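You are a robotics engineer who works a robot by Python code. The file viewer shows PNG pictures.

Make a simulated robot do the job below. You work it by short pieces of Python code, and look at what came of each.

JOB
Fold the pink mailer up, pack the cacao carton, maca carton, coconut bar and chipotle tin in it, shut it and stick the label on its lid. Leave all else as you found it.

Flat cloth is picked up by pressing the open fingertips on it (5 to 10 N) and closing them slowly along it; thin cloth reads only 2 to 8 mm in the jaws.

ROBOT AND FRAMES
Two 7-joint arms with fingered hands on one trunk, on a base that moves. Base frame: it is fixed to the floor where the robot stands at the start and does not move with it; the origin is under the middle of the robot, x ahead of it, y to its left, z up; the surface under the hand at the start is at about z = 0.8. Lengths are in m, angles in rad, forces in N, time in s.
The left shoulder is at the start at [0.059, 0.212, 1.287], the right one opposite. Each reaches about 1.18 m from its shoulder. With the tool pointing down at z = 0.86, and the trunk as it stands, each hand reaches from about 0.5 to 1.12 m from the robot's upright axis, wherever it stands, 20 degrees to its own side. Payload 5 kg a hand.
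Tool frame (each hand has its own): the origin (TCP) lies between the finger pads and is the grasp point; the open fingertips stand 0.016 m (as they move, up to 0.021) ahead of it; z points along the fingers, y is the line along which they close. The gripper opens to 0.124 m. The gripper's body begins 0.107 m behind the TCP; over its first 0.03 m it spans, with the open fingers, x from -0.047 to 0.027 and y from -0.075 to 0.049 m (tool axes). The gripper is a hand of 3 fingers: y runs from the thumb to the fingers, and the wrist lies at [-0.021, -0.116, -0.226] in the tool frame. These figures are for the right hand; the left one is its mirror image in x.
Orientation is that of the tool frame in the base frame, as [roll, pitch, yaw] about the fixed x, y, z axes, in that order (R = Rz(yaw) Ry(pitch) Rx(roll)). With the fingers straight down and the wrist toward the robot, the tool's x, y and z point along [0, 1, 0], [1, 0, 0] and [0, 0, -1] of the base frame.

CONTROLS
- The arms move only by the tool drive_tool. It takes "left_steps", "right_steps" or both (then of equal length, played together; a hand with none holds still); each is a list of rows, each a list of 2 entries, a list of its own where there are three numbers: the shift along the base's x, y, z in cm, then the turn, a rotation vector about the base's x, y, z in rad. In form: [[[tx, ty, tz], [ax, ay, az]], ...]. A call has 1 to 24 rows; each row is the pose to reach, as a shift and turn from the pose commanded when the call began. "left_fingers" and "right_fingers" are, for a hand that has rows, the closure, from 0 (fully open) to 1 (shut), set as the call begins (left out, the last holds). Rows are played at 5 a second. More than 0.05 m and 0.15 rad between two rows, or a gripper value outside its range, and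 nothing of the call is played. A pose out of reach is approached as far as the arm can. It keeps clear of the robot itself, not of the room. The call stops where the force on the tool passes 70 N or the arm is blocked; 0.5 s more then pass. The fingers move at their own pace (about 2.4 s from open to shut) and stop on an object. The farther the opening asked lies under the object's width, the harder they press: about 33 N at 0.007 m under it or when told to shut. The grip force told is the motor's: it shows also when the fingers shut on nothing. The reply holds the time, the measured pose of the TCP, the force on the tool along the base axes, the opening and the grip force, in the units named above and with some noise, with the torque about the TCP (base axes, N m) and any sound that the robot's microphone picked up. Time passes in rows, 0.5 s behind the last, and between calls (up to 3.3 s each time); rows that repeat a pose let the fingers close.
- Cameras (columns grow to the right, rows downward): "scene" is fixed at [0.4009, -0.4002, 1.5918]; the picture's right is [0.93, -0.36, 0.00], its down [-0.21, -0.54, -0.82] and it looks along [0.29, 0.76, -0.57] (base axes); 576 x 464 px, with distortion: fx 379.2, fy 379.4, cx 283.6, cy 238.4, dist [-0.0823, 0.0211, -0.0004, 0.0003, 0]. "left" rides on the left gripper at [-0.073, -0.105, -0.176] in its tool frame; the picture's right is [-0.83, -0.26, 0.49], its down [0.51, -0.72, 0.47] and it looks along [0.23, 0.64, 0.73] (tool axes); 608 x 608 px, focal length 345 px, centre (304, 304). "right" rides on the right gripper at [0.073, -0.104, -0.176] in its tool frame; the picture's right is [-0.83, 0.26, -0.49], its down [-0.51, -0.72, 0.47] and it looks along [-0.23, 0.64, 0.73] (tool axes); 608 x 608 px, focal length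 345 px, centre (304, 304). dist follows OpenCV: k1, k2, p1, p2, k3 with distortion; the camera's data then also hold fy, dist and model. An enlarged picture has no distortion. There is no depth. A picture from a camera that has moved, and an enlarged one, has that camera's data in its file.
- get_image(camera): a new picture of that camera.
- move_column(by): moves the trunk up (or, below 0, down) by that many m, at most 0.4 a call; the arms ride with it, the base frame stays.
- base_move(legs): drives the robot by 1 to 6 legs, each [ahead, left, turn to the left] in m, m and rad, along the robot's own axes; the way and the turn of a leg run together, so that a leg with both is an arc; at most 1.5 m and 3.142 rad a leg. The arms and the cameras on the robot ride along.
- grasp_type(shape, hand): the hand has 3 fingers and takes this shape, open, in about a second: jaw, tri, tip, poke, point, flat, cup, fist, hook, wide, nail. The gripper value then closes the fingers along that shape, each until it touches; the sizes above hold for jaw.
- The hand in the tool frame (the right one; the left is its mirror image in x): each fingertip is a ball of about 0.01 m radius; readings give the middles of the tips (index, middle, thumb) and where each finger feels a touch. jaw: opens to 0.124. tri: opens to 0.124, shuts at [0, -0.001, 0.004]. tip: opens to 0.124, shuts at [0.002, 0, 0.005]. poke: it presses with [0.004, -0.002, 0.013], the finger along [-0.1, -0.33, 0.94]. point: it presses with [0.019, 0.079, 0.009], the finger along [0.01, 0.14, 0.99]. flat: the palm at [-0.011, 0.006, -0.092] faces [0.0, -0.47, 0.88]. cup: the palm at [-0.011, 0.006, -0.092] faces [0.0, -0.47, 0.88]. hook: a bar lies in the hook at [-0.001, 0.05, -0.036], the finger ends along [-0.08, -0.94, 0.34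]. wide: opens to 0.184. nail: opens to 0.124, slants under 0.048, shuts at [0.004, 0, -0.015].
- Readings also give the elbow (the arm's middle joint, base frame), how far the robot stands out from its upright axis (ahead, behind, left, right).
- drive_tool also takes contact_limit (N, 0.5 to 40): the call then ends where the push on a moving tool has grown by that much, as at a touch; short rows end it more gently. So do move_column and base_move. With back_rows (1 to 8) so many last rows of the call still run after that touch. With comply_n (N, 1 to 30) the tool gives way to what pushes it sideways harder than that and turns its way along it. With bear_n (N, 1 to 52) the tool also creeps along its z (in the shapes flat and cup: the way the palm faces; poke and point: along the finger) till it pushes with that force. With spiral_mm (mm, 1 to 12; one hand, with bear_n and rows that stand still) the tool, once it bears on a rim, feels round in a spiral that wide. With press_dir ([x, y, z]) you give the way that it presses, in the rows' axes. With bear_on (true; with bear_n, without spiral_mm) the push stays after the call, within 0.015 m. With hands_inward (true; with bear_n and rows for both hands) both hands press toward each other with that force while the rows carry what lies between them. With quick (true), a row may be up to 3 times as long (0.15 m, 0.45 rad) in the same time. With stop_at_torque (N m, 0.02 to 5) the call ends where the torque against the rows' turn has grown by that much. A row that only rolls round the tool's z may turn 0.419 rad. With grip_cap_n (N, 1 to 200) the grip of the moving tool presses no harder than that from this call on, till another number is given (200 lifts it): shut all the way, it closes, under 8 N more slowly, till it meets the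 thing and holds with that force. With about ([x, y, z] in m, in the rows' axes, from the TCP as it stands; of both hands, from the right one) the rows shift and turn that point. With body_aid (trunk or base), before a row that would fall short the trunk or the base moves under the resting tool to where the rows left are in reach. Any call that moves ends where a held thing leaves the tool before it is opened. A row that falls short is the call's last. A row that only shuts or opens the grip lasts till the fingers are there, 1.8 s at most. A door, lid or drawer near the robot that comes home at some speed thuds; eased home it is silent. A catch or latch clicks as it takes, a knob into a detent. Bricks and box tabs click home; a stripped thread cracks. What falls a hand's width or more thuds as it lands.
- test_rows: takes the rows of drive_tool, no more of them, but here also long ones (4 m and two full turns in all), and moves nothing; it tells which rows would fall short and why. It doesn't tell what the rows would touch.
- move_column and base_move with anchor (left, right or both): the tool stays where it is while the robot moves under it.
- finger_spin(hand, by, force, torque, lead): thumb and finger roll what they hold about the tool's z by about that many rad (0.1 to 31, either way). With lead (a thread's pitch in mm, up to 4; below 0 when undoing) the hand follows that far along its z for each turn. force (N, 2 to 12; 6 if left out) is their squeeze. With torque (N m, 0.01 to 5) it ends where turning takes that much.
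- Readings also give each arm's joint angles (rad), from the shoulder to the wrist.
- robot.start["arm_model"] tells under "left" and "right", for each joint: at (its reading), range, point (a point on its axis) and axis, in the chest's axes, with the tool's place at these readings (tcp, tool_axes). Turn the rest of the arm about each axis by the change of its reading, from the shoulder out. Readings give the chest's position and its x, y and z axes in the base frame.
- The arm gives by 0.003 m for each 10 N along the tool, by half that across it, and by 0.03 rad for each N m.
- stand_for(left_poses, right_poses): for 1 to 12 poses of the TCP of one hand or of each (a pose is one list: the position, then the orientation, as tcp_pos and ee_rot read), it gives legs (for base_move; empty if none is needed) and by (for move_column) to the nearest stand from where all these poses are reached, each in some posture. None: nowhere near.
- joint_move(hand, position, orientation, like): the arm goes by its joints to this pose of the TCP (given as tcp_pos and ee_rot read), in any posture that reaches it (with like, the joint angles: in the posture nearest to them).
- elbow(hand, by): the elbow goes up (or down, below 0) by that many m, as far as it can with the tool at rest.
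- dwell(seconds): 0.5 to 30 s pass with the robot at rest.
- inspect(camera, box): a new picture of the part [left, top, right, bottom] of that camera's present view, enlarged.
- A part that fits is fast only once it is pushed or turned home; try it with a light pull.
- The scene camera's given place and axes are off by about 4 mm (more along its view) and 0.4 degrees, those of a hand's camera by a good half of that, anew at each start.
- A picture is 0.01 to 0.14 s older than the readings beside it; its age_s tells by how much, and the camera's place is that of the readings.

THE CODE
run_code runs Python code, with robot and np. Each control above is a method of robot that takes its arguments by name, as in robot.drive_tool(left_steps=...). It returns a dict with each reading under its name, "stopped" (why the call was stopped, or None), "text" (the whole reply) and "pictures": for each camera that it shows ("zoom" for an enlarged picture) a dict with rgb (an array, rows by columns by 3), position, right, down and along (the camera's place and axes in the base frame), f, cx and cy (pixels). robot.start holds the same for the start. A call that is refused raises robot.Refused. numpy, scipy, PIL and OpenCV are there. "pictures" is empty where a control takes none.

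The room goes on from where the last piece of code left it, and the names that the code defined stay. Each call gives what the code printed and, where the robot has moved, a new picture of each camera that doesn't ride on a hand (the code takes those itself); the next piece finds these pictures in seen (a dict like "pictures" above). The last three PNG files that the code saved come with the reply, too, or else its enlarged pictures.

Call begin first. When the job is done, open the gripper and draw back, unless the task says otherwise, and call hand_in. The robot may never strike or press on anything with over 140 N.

Request:
begin()

```text
The code runs in /workdir/runs/start0.
time_s: 0.0
left_tcp_pos: [0.5687, 0.6424, 0.9893]
left_ee_rot: [3.141, -0.001, 1.569]
left_wrist_force: [0.9, 0.3, 0.1]
left_wrist_torque: [-0.01, 0.0, 0.01]
left_grip_width: 0.1235
left_grasp_force: 0.2
left_shape: jaw
left_fingertips: [[-0.0083, 0.0709, 0.0045], [0.0159, 0.071, 0.0057], [0.0007, -0.0725, 0.0025]]
left_joint angles: [0.293, 0.932, 0.548, 1.871, 1.044, -1.438, -0.059]
left_elbow: [0.0617, 0.6053, 1.0168]
right_tcp_pos: [0.595, 0.0843, 0.9688]
right_ee_rot: [-3.14, 0.001, 1.571]
right_wrist_force: [0.8, 0.8, 0.4]
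right_wrist_torque: [0.01, -0.02, 0.01]
right_grip_width: 0.1238
right_grasp_force: 0.0
right_shape: jaw
right_fingertips: [[0.0089, 0.0714, 0.0042], [-0.0155, 0.0716, 0.0054], [-0.0004, -0.0718, 0.0021]]
right_joint angles: [0.932, 0.068, -0.754, 2.128, -0.028, -2.002, 0.744]
right_elbow: [0.3248, -0.2226, 0.8879]
trunk travel left (down, up): [-0.477, 0.087]
robot x, y, heading: [-0.001, 0.0013, -0.002]
stands out: [0.691, 0.26, 0.732, 0.312]
chest position: [0.0408, 0.0007, 1.2947]
chest axes: [[0.9225, 0.0, -0.3859], [0.0, 1.0, 0.0], [0.3859, 0.0, 0.9225]]
at 0 s; pictures: scene
```

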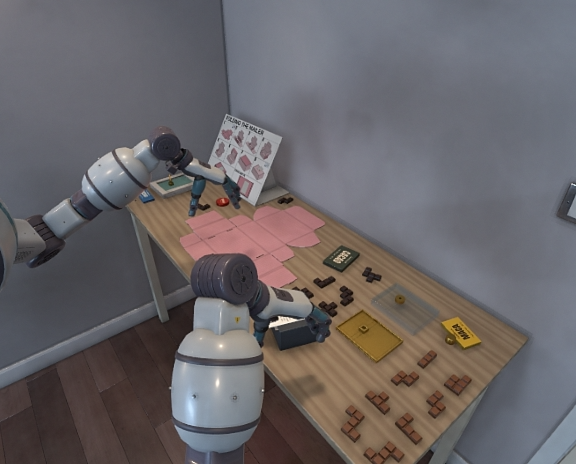

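```python
from PIL import Image
import json
def save(p,name):
    Image.fromarray(p['rgb']).save(name)
print(robot.start.keys())
r=robot.inspect(camera='scene',box=[195,105,300,215]); save(r['pictures']['zoom'],'a.png'); print(r['text'])
r=robot.get_image(camera='left'); save(r['pictures']['left'],'b.png')
r=robot.get_image(camera='right'); save(r['pictures']['right'],'c.png')
print({k:v for k,v in r['pictures']['right'].items() if k!='rgb'})
print(robot.start['arm_model'])
```

```text
dict_keys(['stopped', 'text', 'time_s', 'left_tcp_pos', 'left_ee_rot', 'left_wrist_force', 'left_wrist_torque', 'left_grip_width', 'left_grasp_force', 'left_shape', 'left_fingertips', 'left_joint angles', 'left_elbow', 'right_tcp_pos', 'right_ee_rot', 'right_wrist_force', 'right_wrist_torque', 'right_grip_width', 'right_grasp_force', 'right_shape', 'right_fingertips', 'right_joint angles', 'right_elbow', 'trunk travel left (down, up)', 'robot x, y, heading', 'stands out', 'chest position', 'chest axes', 'pictures', 'arm_model'])
4.12 times; it has an f, cx and cy of its own
{'position': array([0.4906, 0.1569, 1.1435]), 'right': array([ 0.2599, -0.8308,  0.4921]), 'down': array([-0.7223, -0.5055, -0.4719]), 'along': array([ 0.6409, -0.2328, -0.7316]), 'f': 345.3, 'cx': 304.0, 'cy': 304.0, 'age_s': 0.041}
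{'left': {'at': [0.29391, 0.93235, 0.54751, 1.87169, 1.04371, -1.4378, -0.05882], 'range': [[-1.15192, 2.96706], [-0.40143, 2.56563], [-2.56563, 2.56563], [0.03491, 2.51327], [-2.86234, 2.86234], [-2.00713, 2.00713], [-3.00197, 3.00197]], 'point': [[0.02, 0.1279, 0.0], [0.02, 0.2117, 0.0], [0.0448, 0.327, -0.0819], [0.1276, 0.607, -0.2496], [0.2277, 0.6461, -0.151], [0.4119, 0.6636, 0.0854], [0.4594, 0.6636, 0.0577]], 'axis': [[0.0, -1.0, 0.0], [0.9571, 0.0, 0.2898], [-0.1727, -0.803, 0.5704], [0.6969, -0.5089, -0.5054], [-0.6136, -0.0582, -0.7875], [0.0297, -0.9983, 0.0507], [-0.8634, 0.0, 0.5045]], 'slides': [False, False, False, False, False, False, False], 'tcp': [0.6058, 0.6422, -0.0779], 'tool_axes': [[0.0, 1.0, 0.0], [0.9225, 0.0, 0.386], [0.386, 0.0, -0.9225]]}, 'right': {'at': [0.9327, 0.06772, -0.75346, 2.12703, -0.02827, -2.00172, 0.74403], 'range': [[-1.15192, 2.96706], [-0.40143, 2.56563], [-2.56563, 2.56563], [0.03491, 2.51327], [-2.86234, 2.86234], [-2.00713, 2.00713], [-3.00197, 3.00197]], 'point': [[0.02, -0.128, 0.0], [0.02, -0.2117, 0.0], [0.135, -0.2214, -0.0853], [0.4203, -0.2196, -0.2642], [0.4505, -0.1217, -0.1604], [0.4437, 0.0631, 0.0762], [0.4912, 0.063, 0.0484]], 'axis': [[0.0, -1.0, 0.0], [-0.5956, 0.0, -0.8033], [0.8014, -0.0676, -0.5943], [0.3679, -0.7277, 0.5789], [-0.0227, 0.6154, 0.7879], [0.3415, -0.7359, 0.5846], [0.8632, -0.0006, -0.5049]], 'slides': [False, False, False, False, False, False, False], 'tcp': [0.6375, 0.0843, -0.0873], 'tool_axes': [[0.0006, 1.0, -0.0001], [0.9227, -0.0006, 0.3855], [0.3855, -0.0003, -0.9227]]}}
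at 0 s; pictures: a.png, b.png, c.png
```

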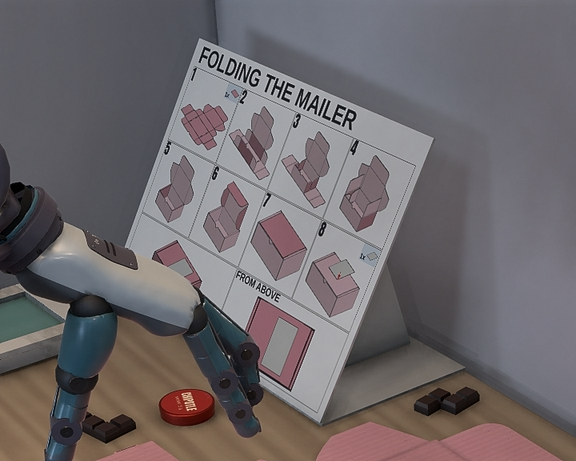

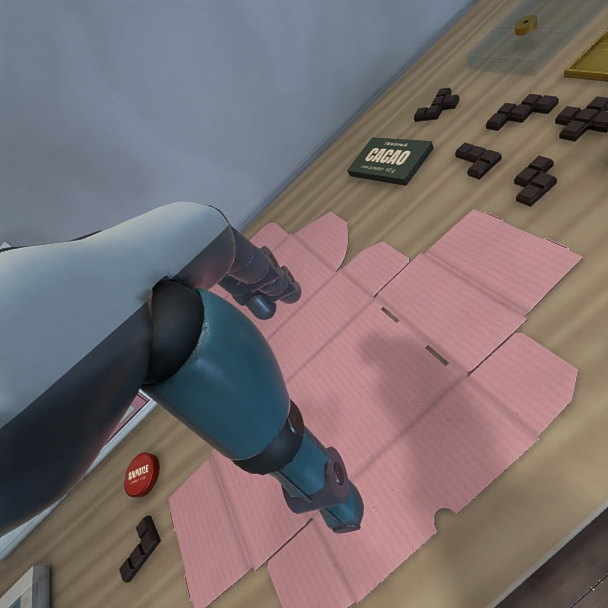

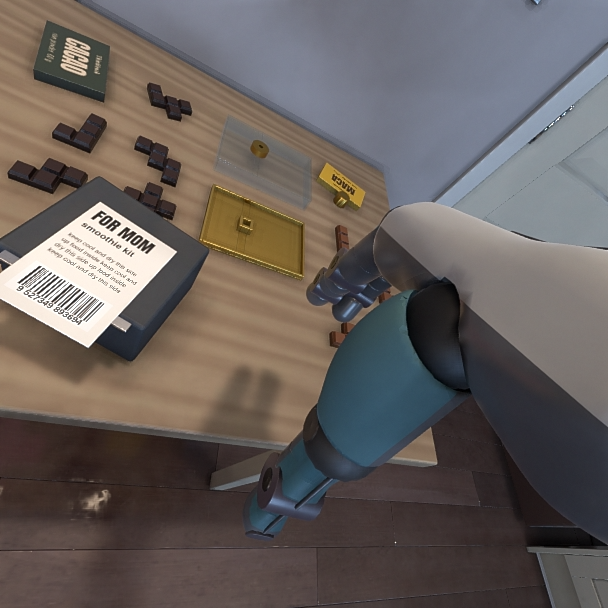

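```python
r=robot.inspect(camera='scene',box=[210,115,290,180]); save(r['pictures']['zoom'],'a.png'); print(r['text'])
r=robot.inspect(camera='scene',box=[120,160,340,300]); save(r['pictures']['zoom'],'b.png'); print(r['text'])
r=robot.inspect(camera='scene',box=[260,220,540,464]); save(r['pictures']['zoom'],'c.png'); print(r['text'])
print({k:v for k,v in seen['scene'].items() if k!='rgb'} if 'seen' in globals() and seen else None)
print({k:v for k,v in robot.start['pictures']['scene'].items() if k!='rgb'})
```

```text
6.95 times; it has an f, cx and cy of its own
2.58 times; it has an f, cx and cy of its own
1.78 times; it has an f, cx and cy of its own
{'position': array([ 0.4009, -0.4002,  1.5918]), 'right': array([ 0.9331, -0.3597,  0.    ]), 'down': array([-0.2066, -0.5361, -0.8185]), 'along': array([ 0.2944,  0.7637, -0.5745]), 'f': 379.2, 'cx': 283.6, 'cy': 238.4, 'fy': 379.4, 'dist': array([-0.0823,  0.0211, -0.0004,  0.0003,  0.    ]), 'model': 'radial', 'age_s': 0.064}
{'position': array([ 0.4009, -0.4002,  1.5918]), 'right': array([ 0.9331, -0.3597,  0.    ]), 'down': array([-0.2066, -0.5361, -0.8185]), 'along': array([ 0.2944,  0.7637, -0.5745]), 'f': 379.2, 'cx': 283.6, 'cy': 238.4, 'fy': 379.4, 'dist': array([-0.0823,  0.0211, -0.0004,  0.0003,  0.    ]), 'model': 'radial', 'age_s': 0.064}
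at 0 s; pictures: a.png, b.png, c.png
```

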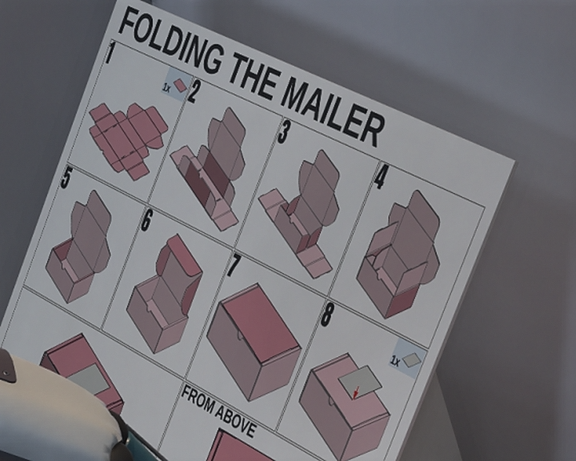

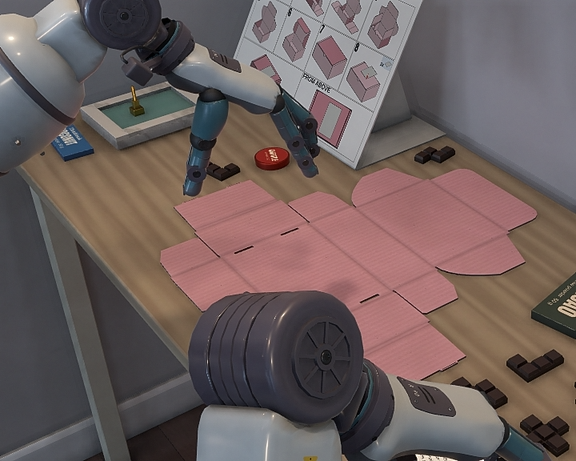

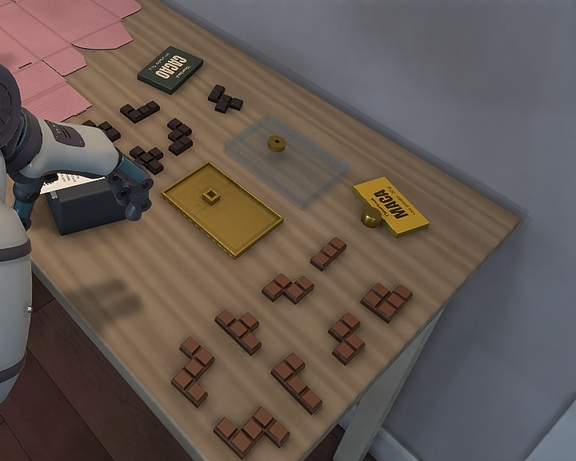

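```python
import cv2, numpy as np
from scipy.spatial.transform import Rotation as Rot
np.set_printoptions(precision=4,suppress=True,linewidth=160)
def proj(p,P):
    P=np.atleast_2d(np.asarray(P,float))-p['position']
    x=P@p['right']; y=P@p['down']; z=P@p['along']
    z=np.where(z>1e-3,z,1e-3)
    x=x/z; y=y/z
    if 'dist' in p and p['dist'] is not None:
        k1,k2,p1,p2,k3=p['dist']; r2=x*x+y*y
        f=1+k1*r2+k2*r2*r2+k3*r2**3
        x,y=x*f+2*p1*x*y+p2*(r2+2*x*x), y*f+p1*(r2+2*y*y)+2*p2*x*y
    return np.stack([p['f']*x+p['cx'],p.get('fy',p['f'])*y+p['cy']],-1)
def ray(p,uv):
    u,v=uv
    x=(u-p['cx'])/p['f']; y=(v-p['cy'])/p.get('fy',p['f'])
    if 'dist' in p and p['dist'] is not None:
        q=cv2.undistortPoints(np.array([[[x,y]]],float),np.eye(3),np.array(p['dist'],float))[0,0]; x,y=q
    d=p['along']+x*p['right']+y*p['down']
    return np.array(p['position']),d/np.linalg.norm(d)
def onz(p,uv,z):
    o,d=ray(p,uv); return o+d*(z-o[2])/d[2]
def onplane(p,uv,p0,n):
    o,d=ray(p,uv); n=np.array(n,float); return o+d*((np.array(p0)-o)@n)/(d@n)
def tri(obs):
    A=np.zeros((3,3));b=np.zeros(3)
    for p,uv in obs:
        o,d=ray(p,uv); M=np.eye(3)-np.outer(d,d); A+=M;b+=M@o
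    X=np.linalg.solve(A,b)
    return X,[float(np.linalg.norm(proj(p,X)[0]-uv)) for p,uv in obs]
def top(p,xr,yr,z,s=1000,grid=0.05,name=None):
    # picture up = +x, picture left = +y
    H=int((xr[1]-xr[0])*s);W=int((yr[1]-yr[0])*s)
    xs=xr[1]-(np.arange(H)+.5)/s; ys=yr[1]-(np.arange(W)+.5)/s
    X,Y=np.meshgrid(xs,ys,indexing='ij')
    uv=proj(p,np.stack([X.ravel(),Y.ravel(),np.full(X.size,z)],-1)).reshape(H,W,2).astype(np.float32)
    im=cv2.remap(p['rgb'],uv[...,0]-0.5,uv[...,1]-0.5,cv2.INTER_CUBIC)
    im=np.ascontiguousarray(im)
    if grid:
        ov=im.copy()
        for x in np.arange(np.ceil(xr[0]/grid)*grid,xr[1],grid):
            r=int((xr[1]-x)*s); cv2.line(ov,(0,r),(W,r),(0,255,255),1); cv2.putText(im,'%.2f'%x,(2,r-2),0,0.4,(255,255,0),1); cv2.putText(ov,'%.2f'%x,(2,r-2),0,0.4,(255,255,0),1)
        for y in np.arange(np.ceil(yr[0]/grid)*grid,yr[1],grid):
            c=int((yr[1]-y)*s); cv2.line(ov,(c,0),(c,H),(0,255,255),1); cv2.putText(im,'%.2f'%y,(c+2,12),0,0.4,(255,255,0),1); cv2.putText(ov,'%.2f'%y,(c+2,12),0,0.4,(255,255,0),1)
        im=cv2.addWeighted(im,0.7,ov,0.3,0)
    if name: Image.fromarray(im).save(name)
    return im
S0=robot.start['pictures']['scene']
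top(S0,(0.45,1.25),(-0.35,1.25),0.8,s=800,grid=0.1,name='a.png')
L0=robot.get_image(camera='left')['pictures']['left']
top(L0,(0.5,1.2),(0.1,1.0),0.8,s=1100,grid=0.05,name='b.png')
R0=robot.get_image(camera='right')['pictures']['right']
top(R0,(0.5,1.2),(-0.35,0.55),0.8,s=1100,grid=0.05,name='c.png')
```

```text
at 0 s; pictures: a.png, b.png, c.png
```

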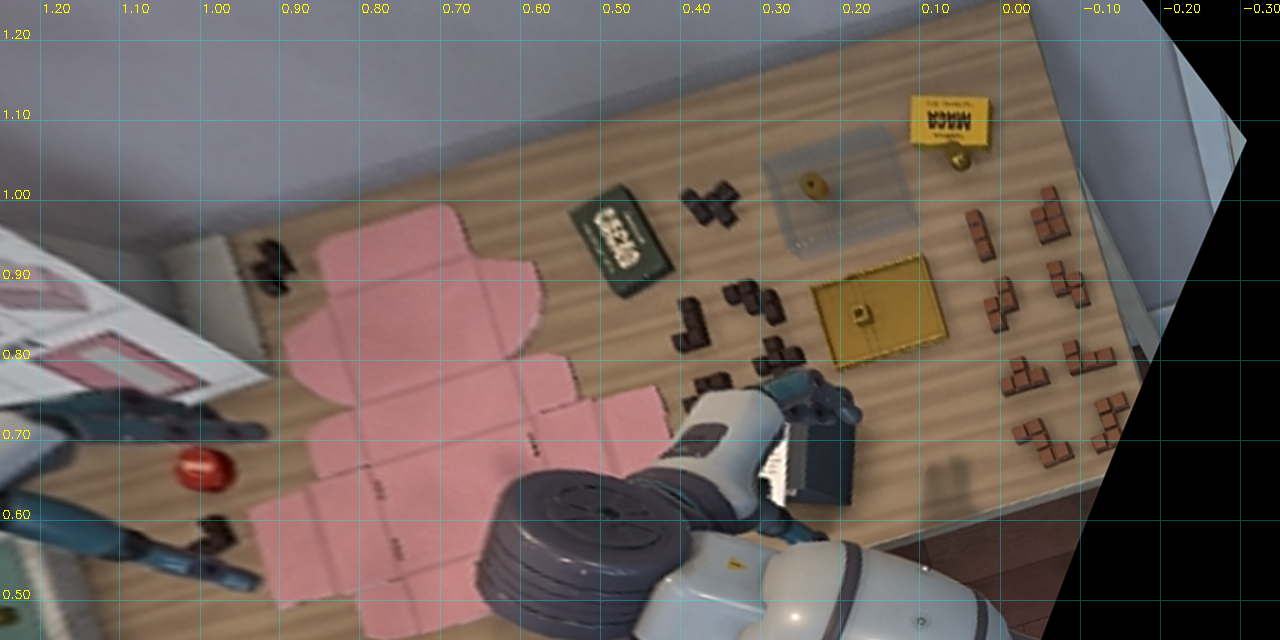

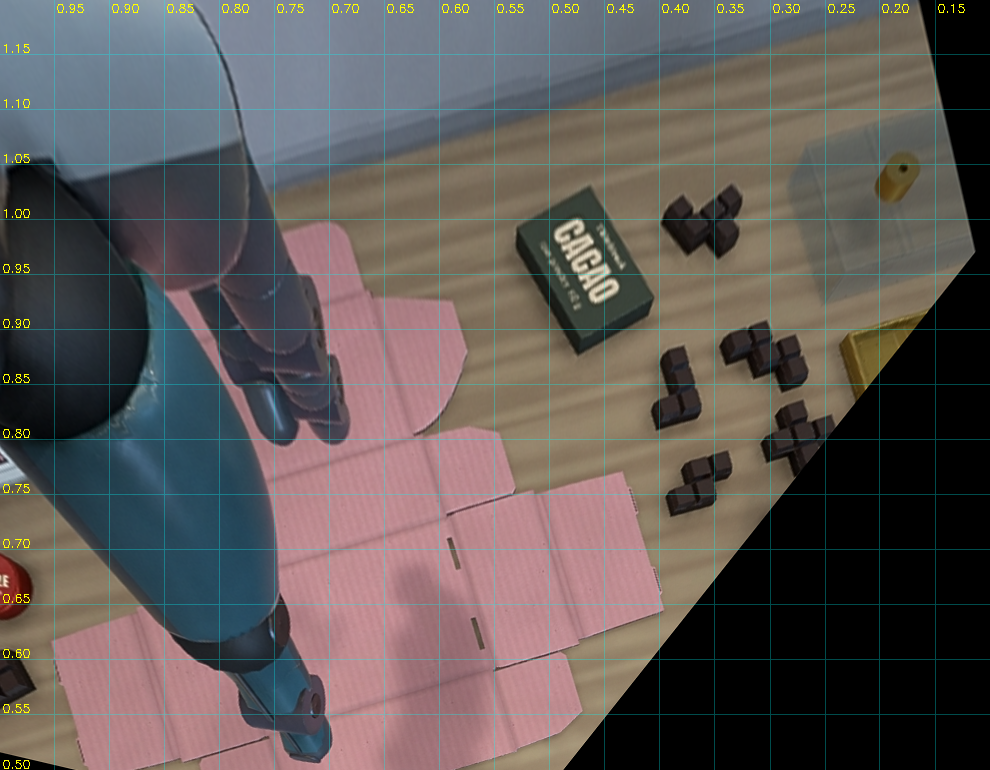

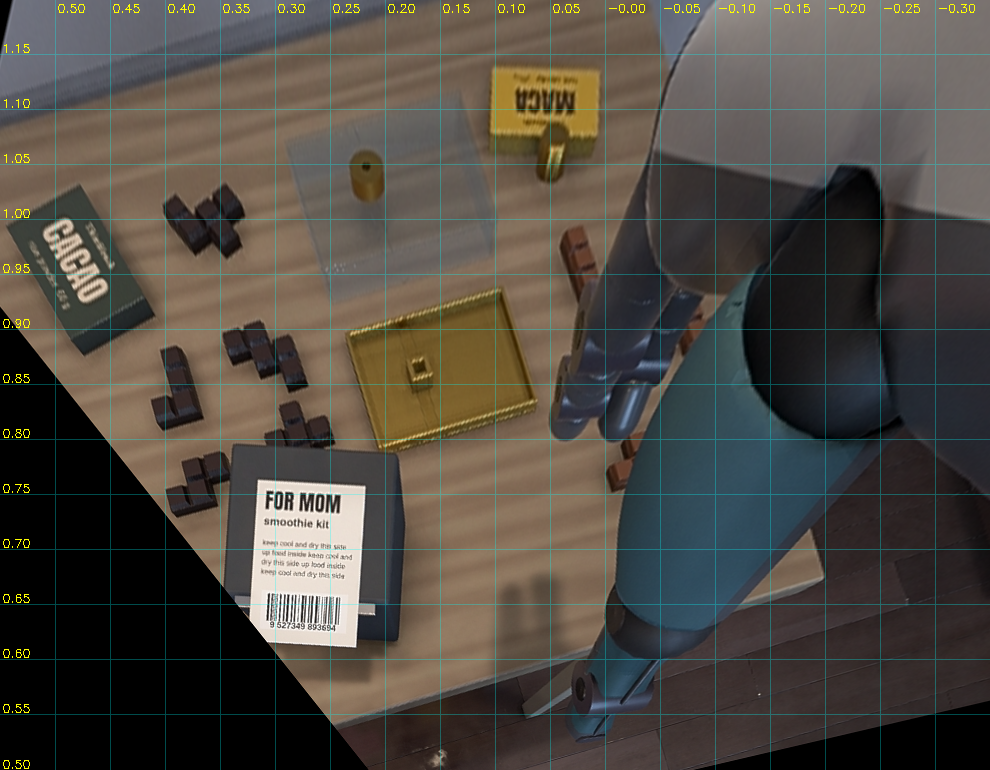

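```python
ST=dict(robot.start)
def upd(r):
    for k,v in r.items():
        if k!='pictures': ST[k]=v
    return r
def RM(e): return Rot.from_euler('xyz',e).as_matrix()
def pose(h): return np.array(ST[h+'_tcp_pos'],float),RM(ST[h+'_ee_rot'])
def rv(R): return Rot.from_matrix(R).as_rotvec()
def RV(v): return Rot.from_rotvec(np.array(v,float)).as_matrix()
def Rz(a): return RV([0,0,a])
RD=np.array([[0,1,0],[1,0,0],[0,0,-1.]])
def brief(r,hs=('left','right')):
    s='t=%.1f stopped=%s'%(r.get('time_s',0),r.get('stopped'))
    for h in hs:
        s+='\n  %s pos %s rot %s F %s T %s w %.4f gf %.1f'%(h,np.round(r[h+'_tcp_pos'],4),np.round(r[h+'_ee_rot'],3),r[h+'_wrist_force'],r[h+'_wrist_torque'],r[h+'_grip_width'],r[h+'_grasp_force'])
    known=set(robot.start.keys())
    for k,v in r.items():
        if k not in known: s+='\n  + %s: %s'%(k,v)
    print(s)
def interp(p0,R0,p1,R1,n):
    w=rv(R1@R0.T)
    return [(p0+(p1-p0)*t,RV(w*t)@R0) for t in np.arange(1,n+1)/n]
def nsteps(p0,R0,p1,R1,dp,da):
    return max(1,int(np.ceil(np.linalg.norm(p1-p0)/dp-1e-9)),int(np.ceil(np.linalg.norm(rv(R1@R0.T))/da-1e-9)))
def rows(p0,R0,path): return [[[float(x) for x in (p-p0)*100],[float(x) for x in rv(R@R0.T)]] for p,R in path]
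def play(paths,base=None,**kw):
    # paths: {hand:[(p,R),...]} absolute; base: {hand:(p,R)} taken as the commanded pose at start
    n=max(len(v) for v in paths.values())
    paths={h:list(v)+[v[-1]]*(n-len(v)) for h,v in paths.items()}
    base=dict(base or {})
    for h in paths:
        if h not in base: base[h]=pose(h)
    i=0
    while i<n:
        j=min(n,i+20)
        a={h+'_steps':rows(*base[h],v[i:j]) for h,v in paths.items()}
        r=upd(robot.drive_tool(**a,**kw))
        if r['stopped']: break
        for h,v in paths.items(): base[h]=v[j-1]
        i=j
    return r
def goto(tg,dp=0.035,da=0.12,quiet=False,**kw):
    # tg: {hand:(p,R)}
    tg={h:(np.array(p,float) if p is not None else pose(h)[0],R if R is not None else pose(h)[1]) for h,(p,R) in tg.items()}
    n=max(nsteps(*pose(h),*t,dp,da) for h,t in tg.items())
    r=play({h:interp(*pose(h),*t,n) for h,t in tg.items()},**kw)
    if not quiet: brief(r,tuple(tg))
    return r
def rel(h,d,w=(0,0,0),n=None,dp=0.02,quiet=False,**kw):
    d=np.array(d,float);w=np.array(w,float)
    n=n or max(1,int(np.ceil(np.linalg.norm(d)/dp)),int(np.ceil(np.linalg.norm(w)/0.12)))
    r=upd(robot.drive_tool(**{h+'_steps':[[[float(x) for x in d*100*t],[float(x) for x in w*t]] for t in np.arange(1,n+1)/n]},**kw))
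    if not quiet: brief(r,(h,))
    return r
def img(c,name=None):
    p=robot.get_image(camera=c)['pictures'][c]
    if name: save(p,name)
    return p
def zoom(c,box,name=None):
    p=robot.inspect(camera=c,box=[int(x) for x in box])['pictures']['zoom']
    if name: save(p,name)
    return p
# keep start-state reference pictures
REF={'scene':S0,'L0':L0,'R0':R0}
REF['z1']=zoom('scene',[120,160,340,300]);REF['z2']=zoom('scene',[260,220,540,464])
pl,Rl=pose('left');pr,Rr=pose('right')
r=goto({'left':([0.52,0.42,1.10],RD),'right':([0.55,-0.15,1.10],RD)})
print(r['text'])
```

```text
t=5.4 stopped=None
  left pos [0.5194 0.4171 1.1012] rot [ 3.141 -0.001  1.569] F [0.1, -0.3, -0.1] T [0.03, 0.0, -0.01] w 0.1235 gf 0.1
  right pos [ 0.5484 -0.1512  1.0977] rot [-3.14   0.001  1.571] F [-0.8, 0.2, -0.4] T [-0.03, 0.0, -0.03] w 0.1237 gf 0.2
  + left joints allow a turn about the tool's z of: [3.84, -0.873]
  + right joints allow a turn about the tool's z of: [1.571, -4.363]
time_s: 5.4
left_tcp_pos: [0.5194, 0.4171, 1.1012]
left_ee_rot: [3.141, -0.001, 1.569]
left_wrist_force: [0.1, -0.3, -0.1]
left_wrist_torque: [0.03, 0.0, -0.01]
left_grip_width: 0.1235
left_grasp_force: 0.1
left_shape: jaw
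left_fingertips: [[-0.0083, 0.0709, 0.0045], [0.0159, 0.071, 0.0057], [0.0007, -0.0725, 0.0025]]
left_joint angles: [0.471, 1.026, 0.354, 2.37, 1.056, -1.705, 0.515]
left_elbow: [0.1123, 0.6286, 1.052]
right_tcp_pos: [0.5484, -0.1512, 1.0977]
right_ee_rot: [-3.14, 0.001, 1.571]
right_wrist_force: [-0.8, 0.2, -0.4]
right_wrist_torque: [-0.03, 0.0, -0.03]
right_grip_width: 0.1237
right_grasp_force: 0.2
right_shape: jaw
right_fingertips: [[0.0089, 0.0714, 0.0042], [-0.0155, 0.0716, 0.0054], [-0.0004, -0.0718, 0.0021]]
right_joint angles: [1.939, 1.028, -1.431, 2.459, 1.014, -1.557, 1.412]
right_elbow: [0.3358, -0.6012, 1.2833]
left joints allow a turn about the tool's z of: [3.84, -0.873]
right joints allow a turn about the tool's z of: [1.571, -4.363]
trunk travel left (down, up): [-0.477, 0.087]
robot x, y, heading: [-0.001, 0.0013, -0.002]
stands out: [0.644, 0.26, 0.724, 0.682]
chest position: [0.0409, 0.0009, 1.2948]
chest axes: [[0.9226, -0.0001, -0.3859], [0.0, 1.0, -0.0002], [0.3859, 0.0002, 0.9226]]
at 5 s; pictures: scene, 010_zoom.png, 011_zoom.png
```

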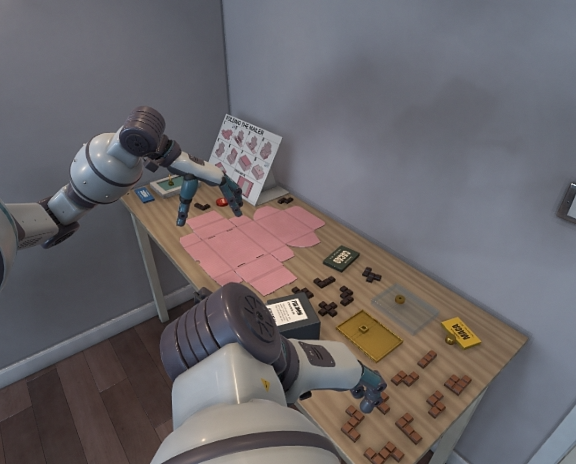

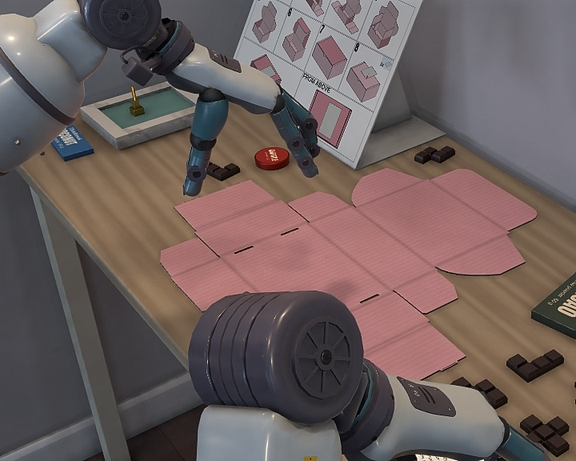

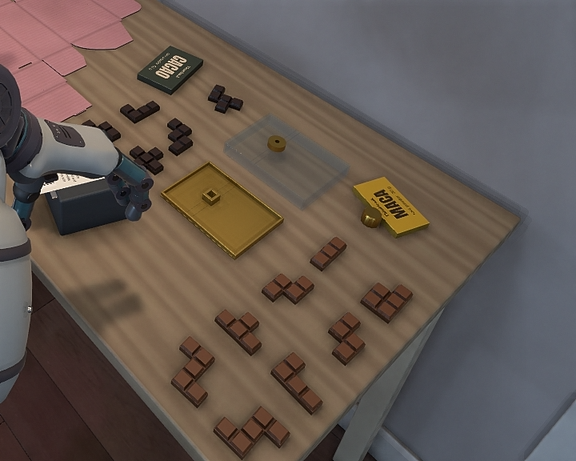

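```python
S=seen['scene']
th=np.radians(15.5)
U=np.array([np.cos(th),np.sin(th),0]);V=np.array([-np.sin(th),np.cos(th),0]);Z=np.array([0,0,1.])
for nm,uv,z in [('wall',(0,388),0),('wall',(190,303),0),('tableFL',(120,200),0.8),('tableF',(192,286),0.8),('tableBR',(528,340),0.8),('leg',(166,321),0),('backedge',(400,263),0.8),('coconut',(144,194),0.8),('tin',(222,203),0.81)]:
    P=onz(S,uv,z); print(nm,P,P@U,P@V)
a=zoom('scene',[165,190,335,310],'a.png')
top(a,(0.4,1.05),(0.35,1.05),0.8,s=1300,name='b.png')
b=zoom('scene',[110,150,260,240],'c.png')
```

```text
wall [-0.5186  1.0332  0.    ] -0.2236075593679958 1.1341798865932964
wall [0.4606 1.2945 0.    ] 0.7898087589854516 1.1243057824171747
tableFL [0.2499 1.1766 0.8   ] 0.5551962743791592 1.0670194095855094
tableF [0.4493 0.5149 0.8   ] 0.5705910135341188 0.3761210338216522
tableBR [ 1.251  -0.0314  0.8   ] 1.1970904435763337 -0.36455104886791645
leg [0.308  1.1991 0.    ] 0.6171927925077997 1.0731670287173871
backedge [1.119  0.3782 0.8   ] 1.1793527178010066 0.06536311165401498
coconut [0.3529 1.1935 0.8   ] 0.6590284243069382 1.055795112861439
tin [0.6548 0.9697 0.81  ] 0.8901133267135751 0.7594357112115238
at 5 s; pictures: a.png, b.png, c.png
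```

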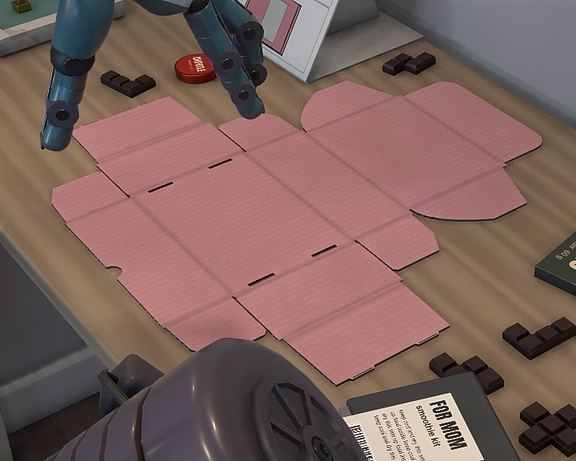

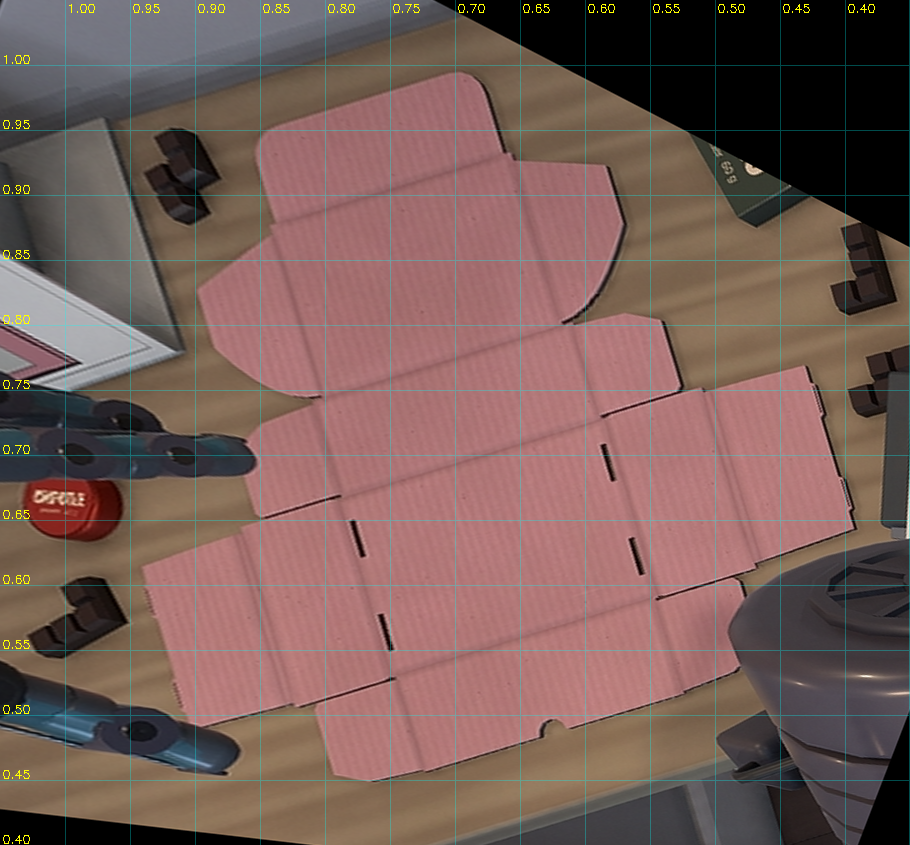

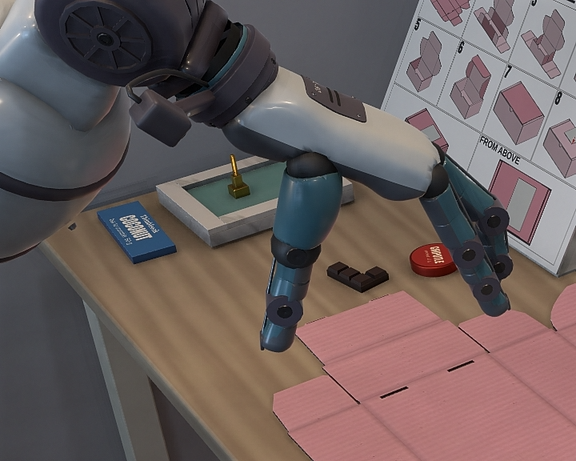

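```python
th=np.radians(17.0); T=Rz(th)   # table frame -> base frame
def cvt(p):
    q=dict(p)
    for k in ('position','right','down','along'): q[k]=T.T@np.array(p[k],float)
    return q
def pose(h): return T.T@np.array(ST[h+'_tcp_pos'],float),T.T@RM(ST[h+'_ee_rot'])
def force(h): return T.T@np.array(ST[h+'_wrist_force'],float)
def tips(h):
    p,R=pose(h); return p+np.array(ST[h+'_fingertips'])@R.T
KNOWN=set(robot.start.keys())
def brief(r,hs=('left','right')):
    s='t=%.1f stopped=%s'%(r.get('time_s',0),r.get('stopped'))
    for h in hs:
        p,R=pose(h)
        s+='\n  %s p %s z %s y %s F %s w %.4f gf %.1f'%(h,np.round(p,4),np.round(R[:,2],2),np.round(R[:,1],2),np.round(force(h),1),r[h+'_grip_width'],r[h+'_grasp_force'])
    for k,v in r.items():
        if k not in KNOWN and 'joints allow' not in k: s+='\n  + %s: %s'%(k,v)
    print(s)
def rows(p0,R0,path): return [[[float(x) for x in T@(p-p0)*100],[float(x) for x in T@rv(R@R0.T)]] for p,R in path]
def rel(h,d,w=(0,0,0),n=None,dp=0.02,quiet=False,**kw):
    d=T@np.array(d,float);w=T@np.array(w,float)
    n=n or max(1,int(np.ceil(np.linalg.norm(d)/dp)),int(np.ceil(np.linalg.norm(w)/0.12)))
    r=upd(robot.drive_tool(**{h+'_steps':[[[float(x) for x in d*100*t],[float(x) for x in w*t]] for t in np.arange(1,n+1)/n]},**kw))
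    if not quiet: brief(r,(h,))
    return r
def img(c,name=None):
    p=cvt(robot.get_image(camera=c)['pictures'][c])
    if name: save(p,name)
    return p
def zoom(c,box,name=None):
    p=cvt(robot.inspect(camera=c,box=[int(x) for x in box])['pictures']['zoom'])
    if name: save(p,name)
    return p
REF={k:cvt(v) for k,v in REF.items()}
REF['z3']=cvt(a);REF['z4']=cvt(b)
def basepose():
    x,y,hd=ST['robot x, y, heading']; q=T.T@np.array([x,y,0]); return q[0],q[1],hd-th
def base_to(u,v,hd=0,**kw):
    u0,v0,h0=basepose()
    legs=[]
    if abs(hd-h0)>0.01: legs.append([0,0,float(hd-h0)]); h0=hd
    d=Rz(-h0)@np.array([u-u0,v-v0,0])
    legs.append([float(d[0]),float(d[1]),0])
    r=upd(robot.base_move(legs=legs,**kw)); print('base',np.round(basepose(),4),r['stopped']); return r
r=base_to(0.02,0.30); brief(r); print(ST['stands out'],ST['left_elbow'])
L=img('left','a.png');R_=img('right','b.png')
```

```text
base [0.0143 0.2986 0.0023] None
t=10.0 stopped=None
  left p [0.538  0.7165 1.0999] z [ 0.  0. -1.] y [1. 0. 0.] F [-0.6  0.3  0.2] w 0.1238 gf 0.1
  right p [0.5686 0.1478 1.0995] z [ 0.  0. -1.] y [1. 0. 0.] F [-0.2  0.3 -1.1] w 0.1237 gf 0.0
[0.644, 0.26, 0.724, 0.681] [-0.1473, 0.9225, 1.0531]
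at 10 s; pictures: scene, a.png, b.png
```

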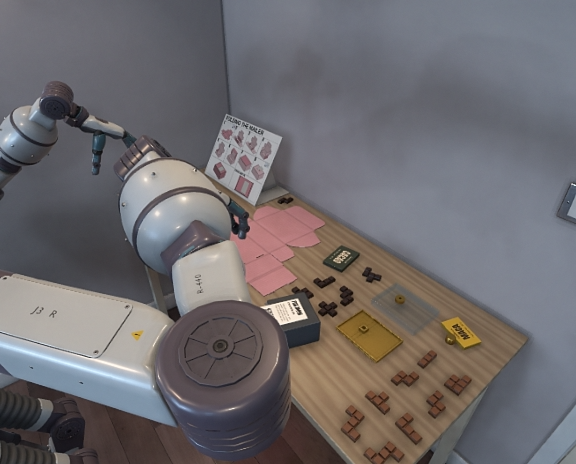

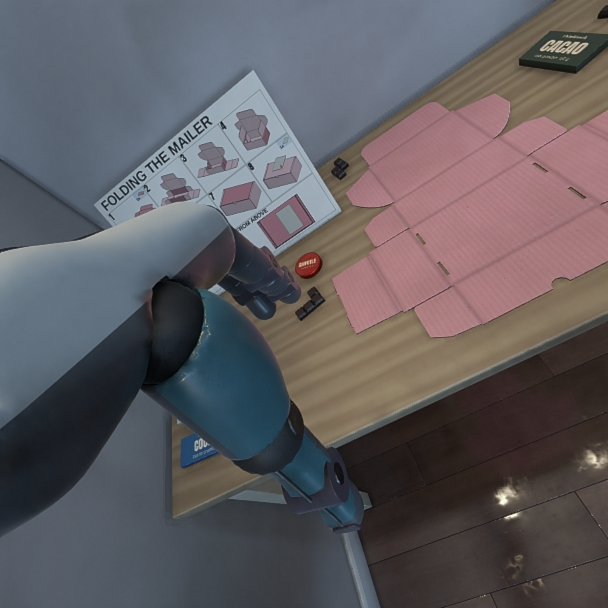

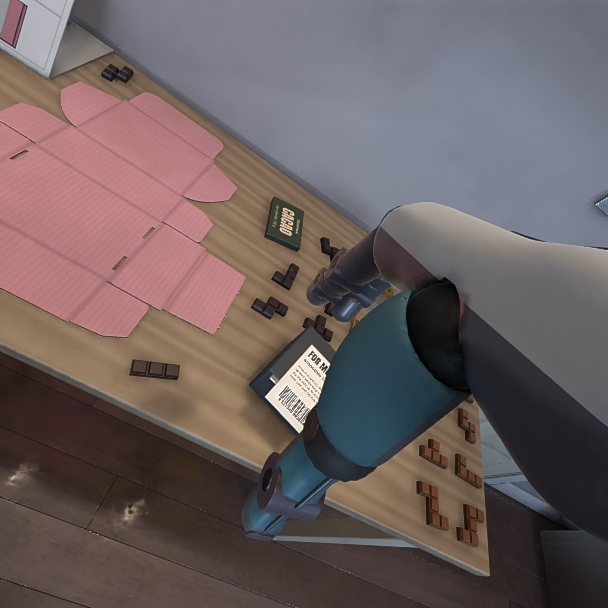

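```python
L1=L;R1=R_
r=goto({'left':([0.66,0.70,1.05],Rz(0.6)@RD)}); print(T.T@np.array(ST['left_elbow']),T.T@np.array(ST['right_elbow']))
L=img('left','a.png')
```

```text
t=12.2 stopped=None
  left p [0.6605 0.7023 1.0485] z [-0. -0. -1.] y [ 0.83  0.56 -0.  ] F [-0.3  0.6 -0.4] w 0.1238 gf 0.1
[0.2481 0.8945 1.0627] [ 0.3573 -0.3053  1.2829]
at 12 s; pictures: scene, a.png
```

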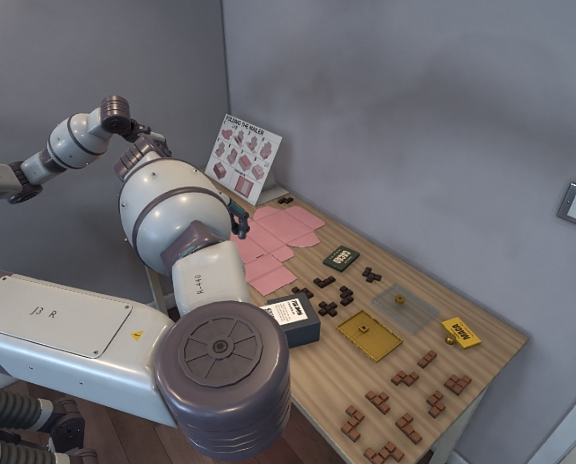

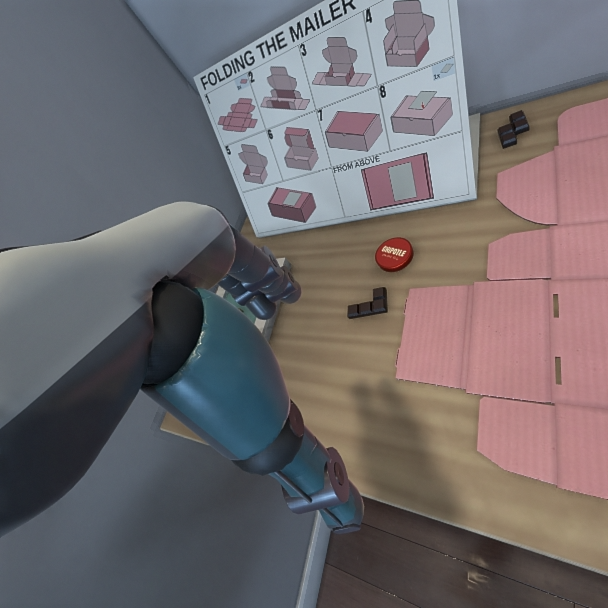

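```python
L2=L
def big(p,name,s=1.6):
    Image.fromarray(cv2.resize(p['rgb'],None,fx=s,fy=s,interpolation=cv2.INTER_CUBIC)).save(name)
big(zoom('left',[200,50,340,190]),'a.png')
big(zoom('left',[310,0,470,160]),'b.png')
big(zoom('left',[250,100,450,250]),'c.png')
```

```text
at 12 s; pictures: a.png, b.png, c.png
```

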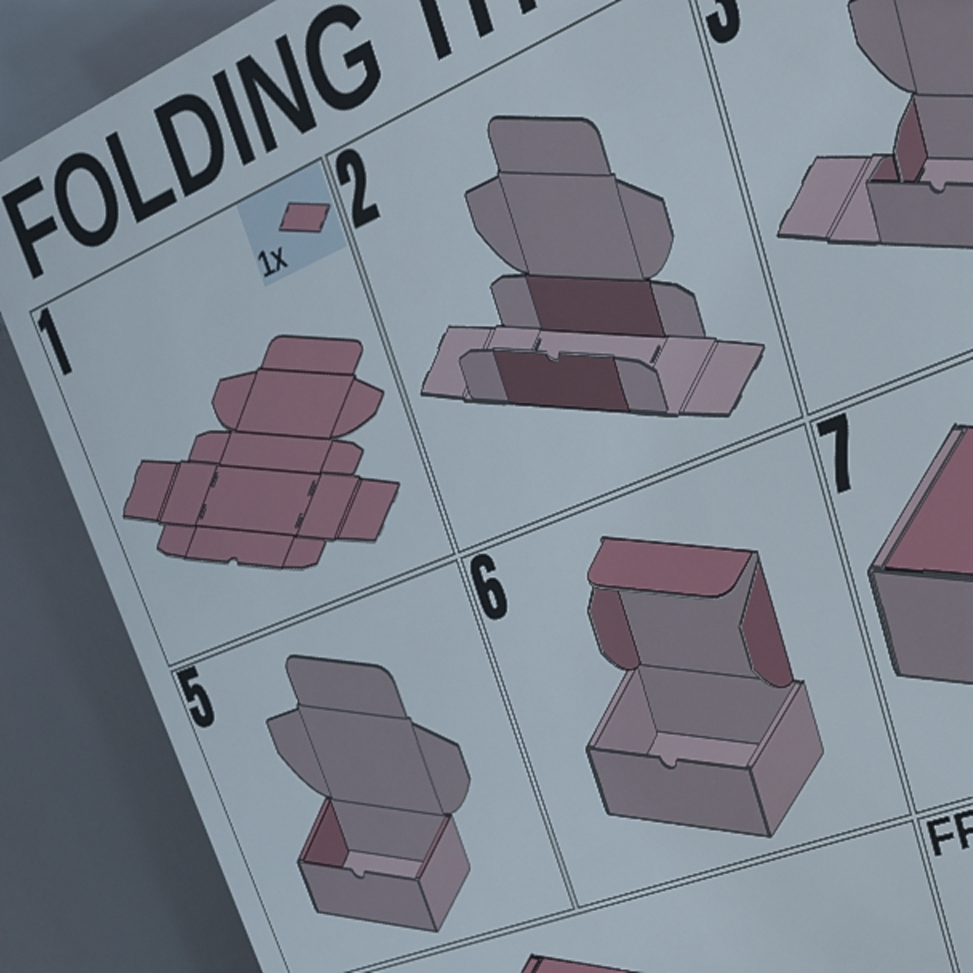

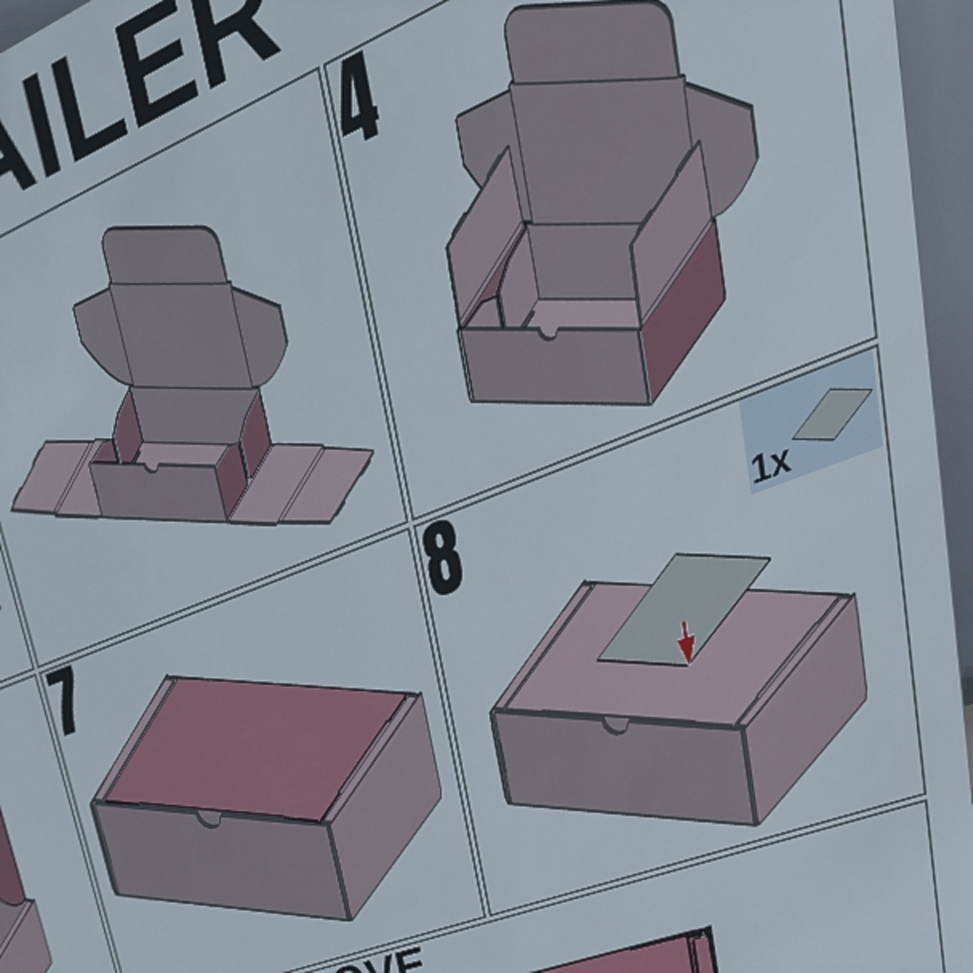

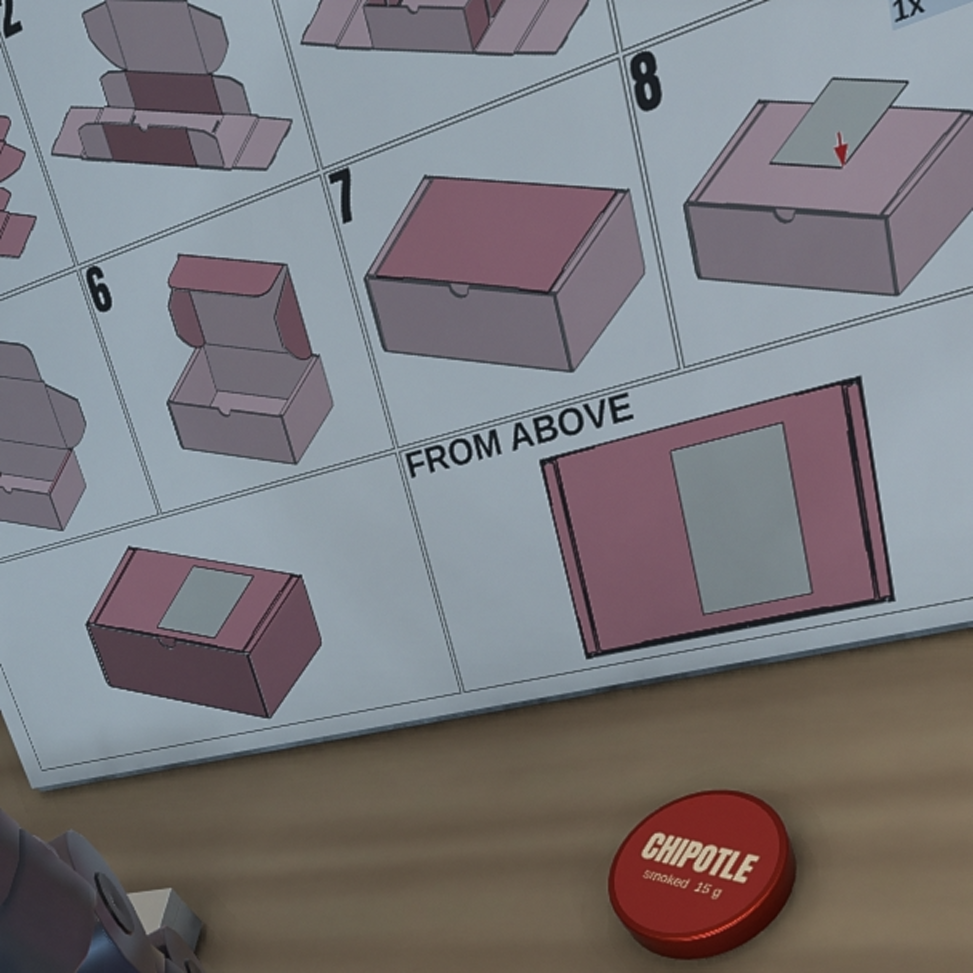

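```python
r=goto({'left':([0.72,0.66,1.08],Rz(-0.1)@RD),'right':([0.72,0.24,1.08],Rz(0.1)@RD)})
print(T.T@np.array(ST['left_elbow']),T.T@np.array(ST['right_elbow']))
L=img('left');R_=img('right')
top(L,(0.55,1.2),(0.1,0.8),0.802,s=1500,name='a.png')
top(R_,(0.55,1.2),(0.1,0.8),0.802,s=1500,name='b.png')
Image.fromarray(np.hstack([L['rgb'],R_['rgb']])).save('c.png')
```

```text
t=14.5 stopped=None
  left p [0.7212 0.6578 1.0807] z [ 0.01  0.   -1.  ] y [ 1.   -0.1   0.01] F [-1.3  0.1  0.1] w 0.1238 gf 0.0
  right p [0.7206 0.2411 1.0766] z [ 0. -0. -1.] y [1.  0.1 0. ] F [ 0.8  1.2 -0.5] w 0.1238 gf 0.0
[0.2807 0.8901 1.0783] [ 0.4584 -0.2076  1.2663]
at 15 s; pictures: scene, a.png, b.png, c.png
```

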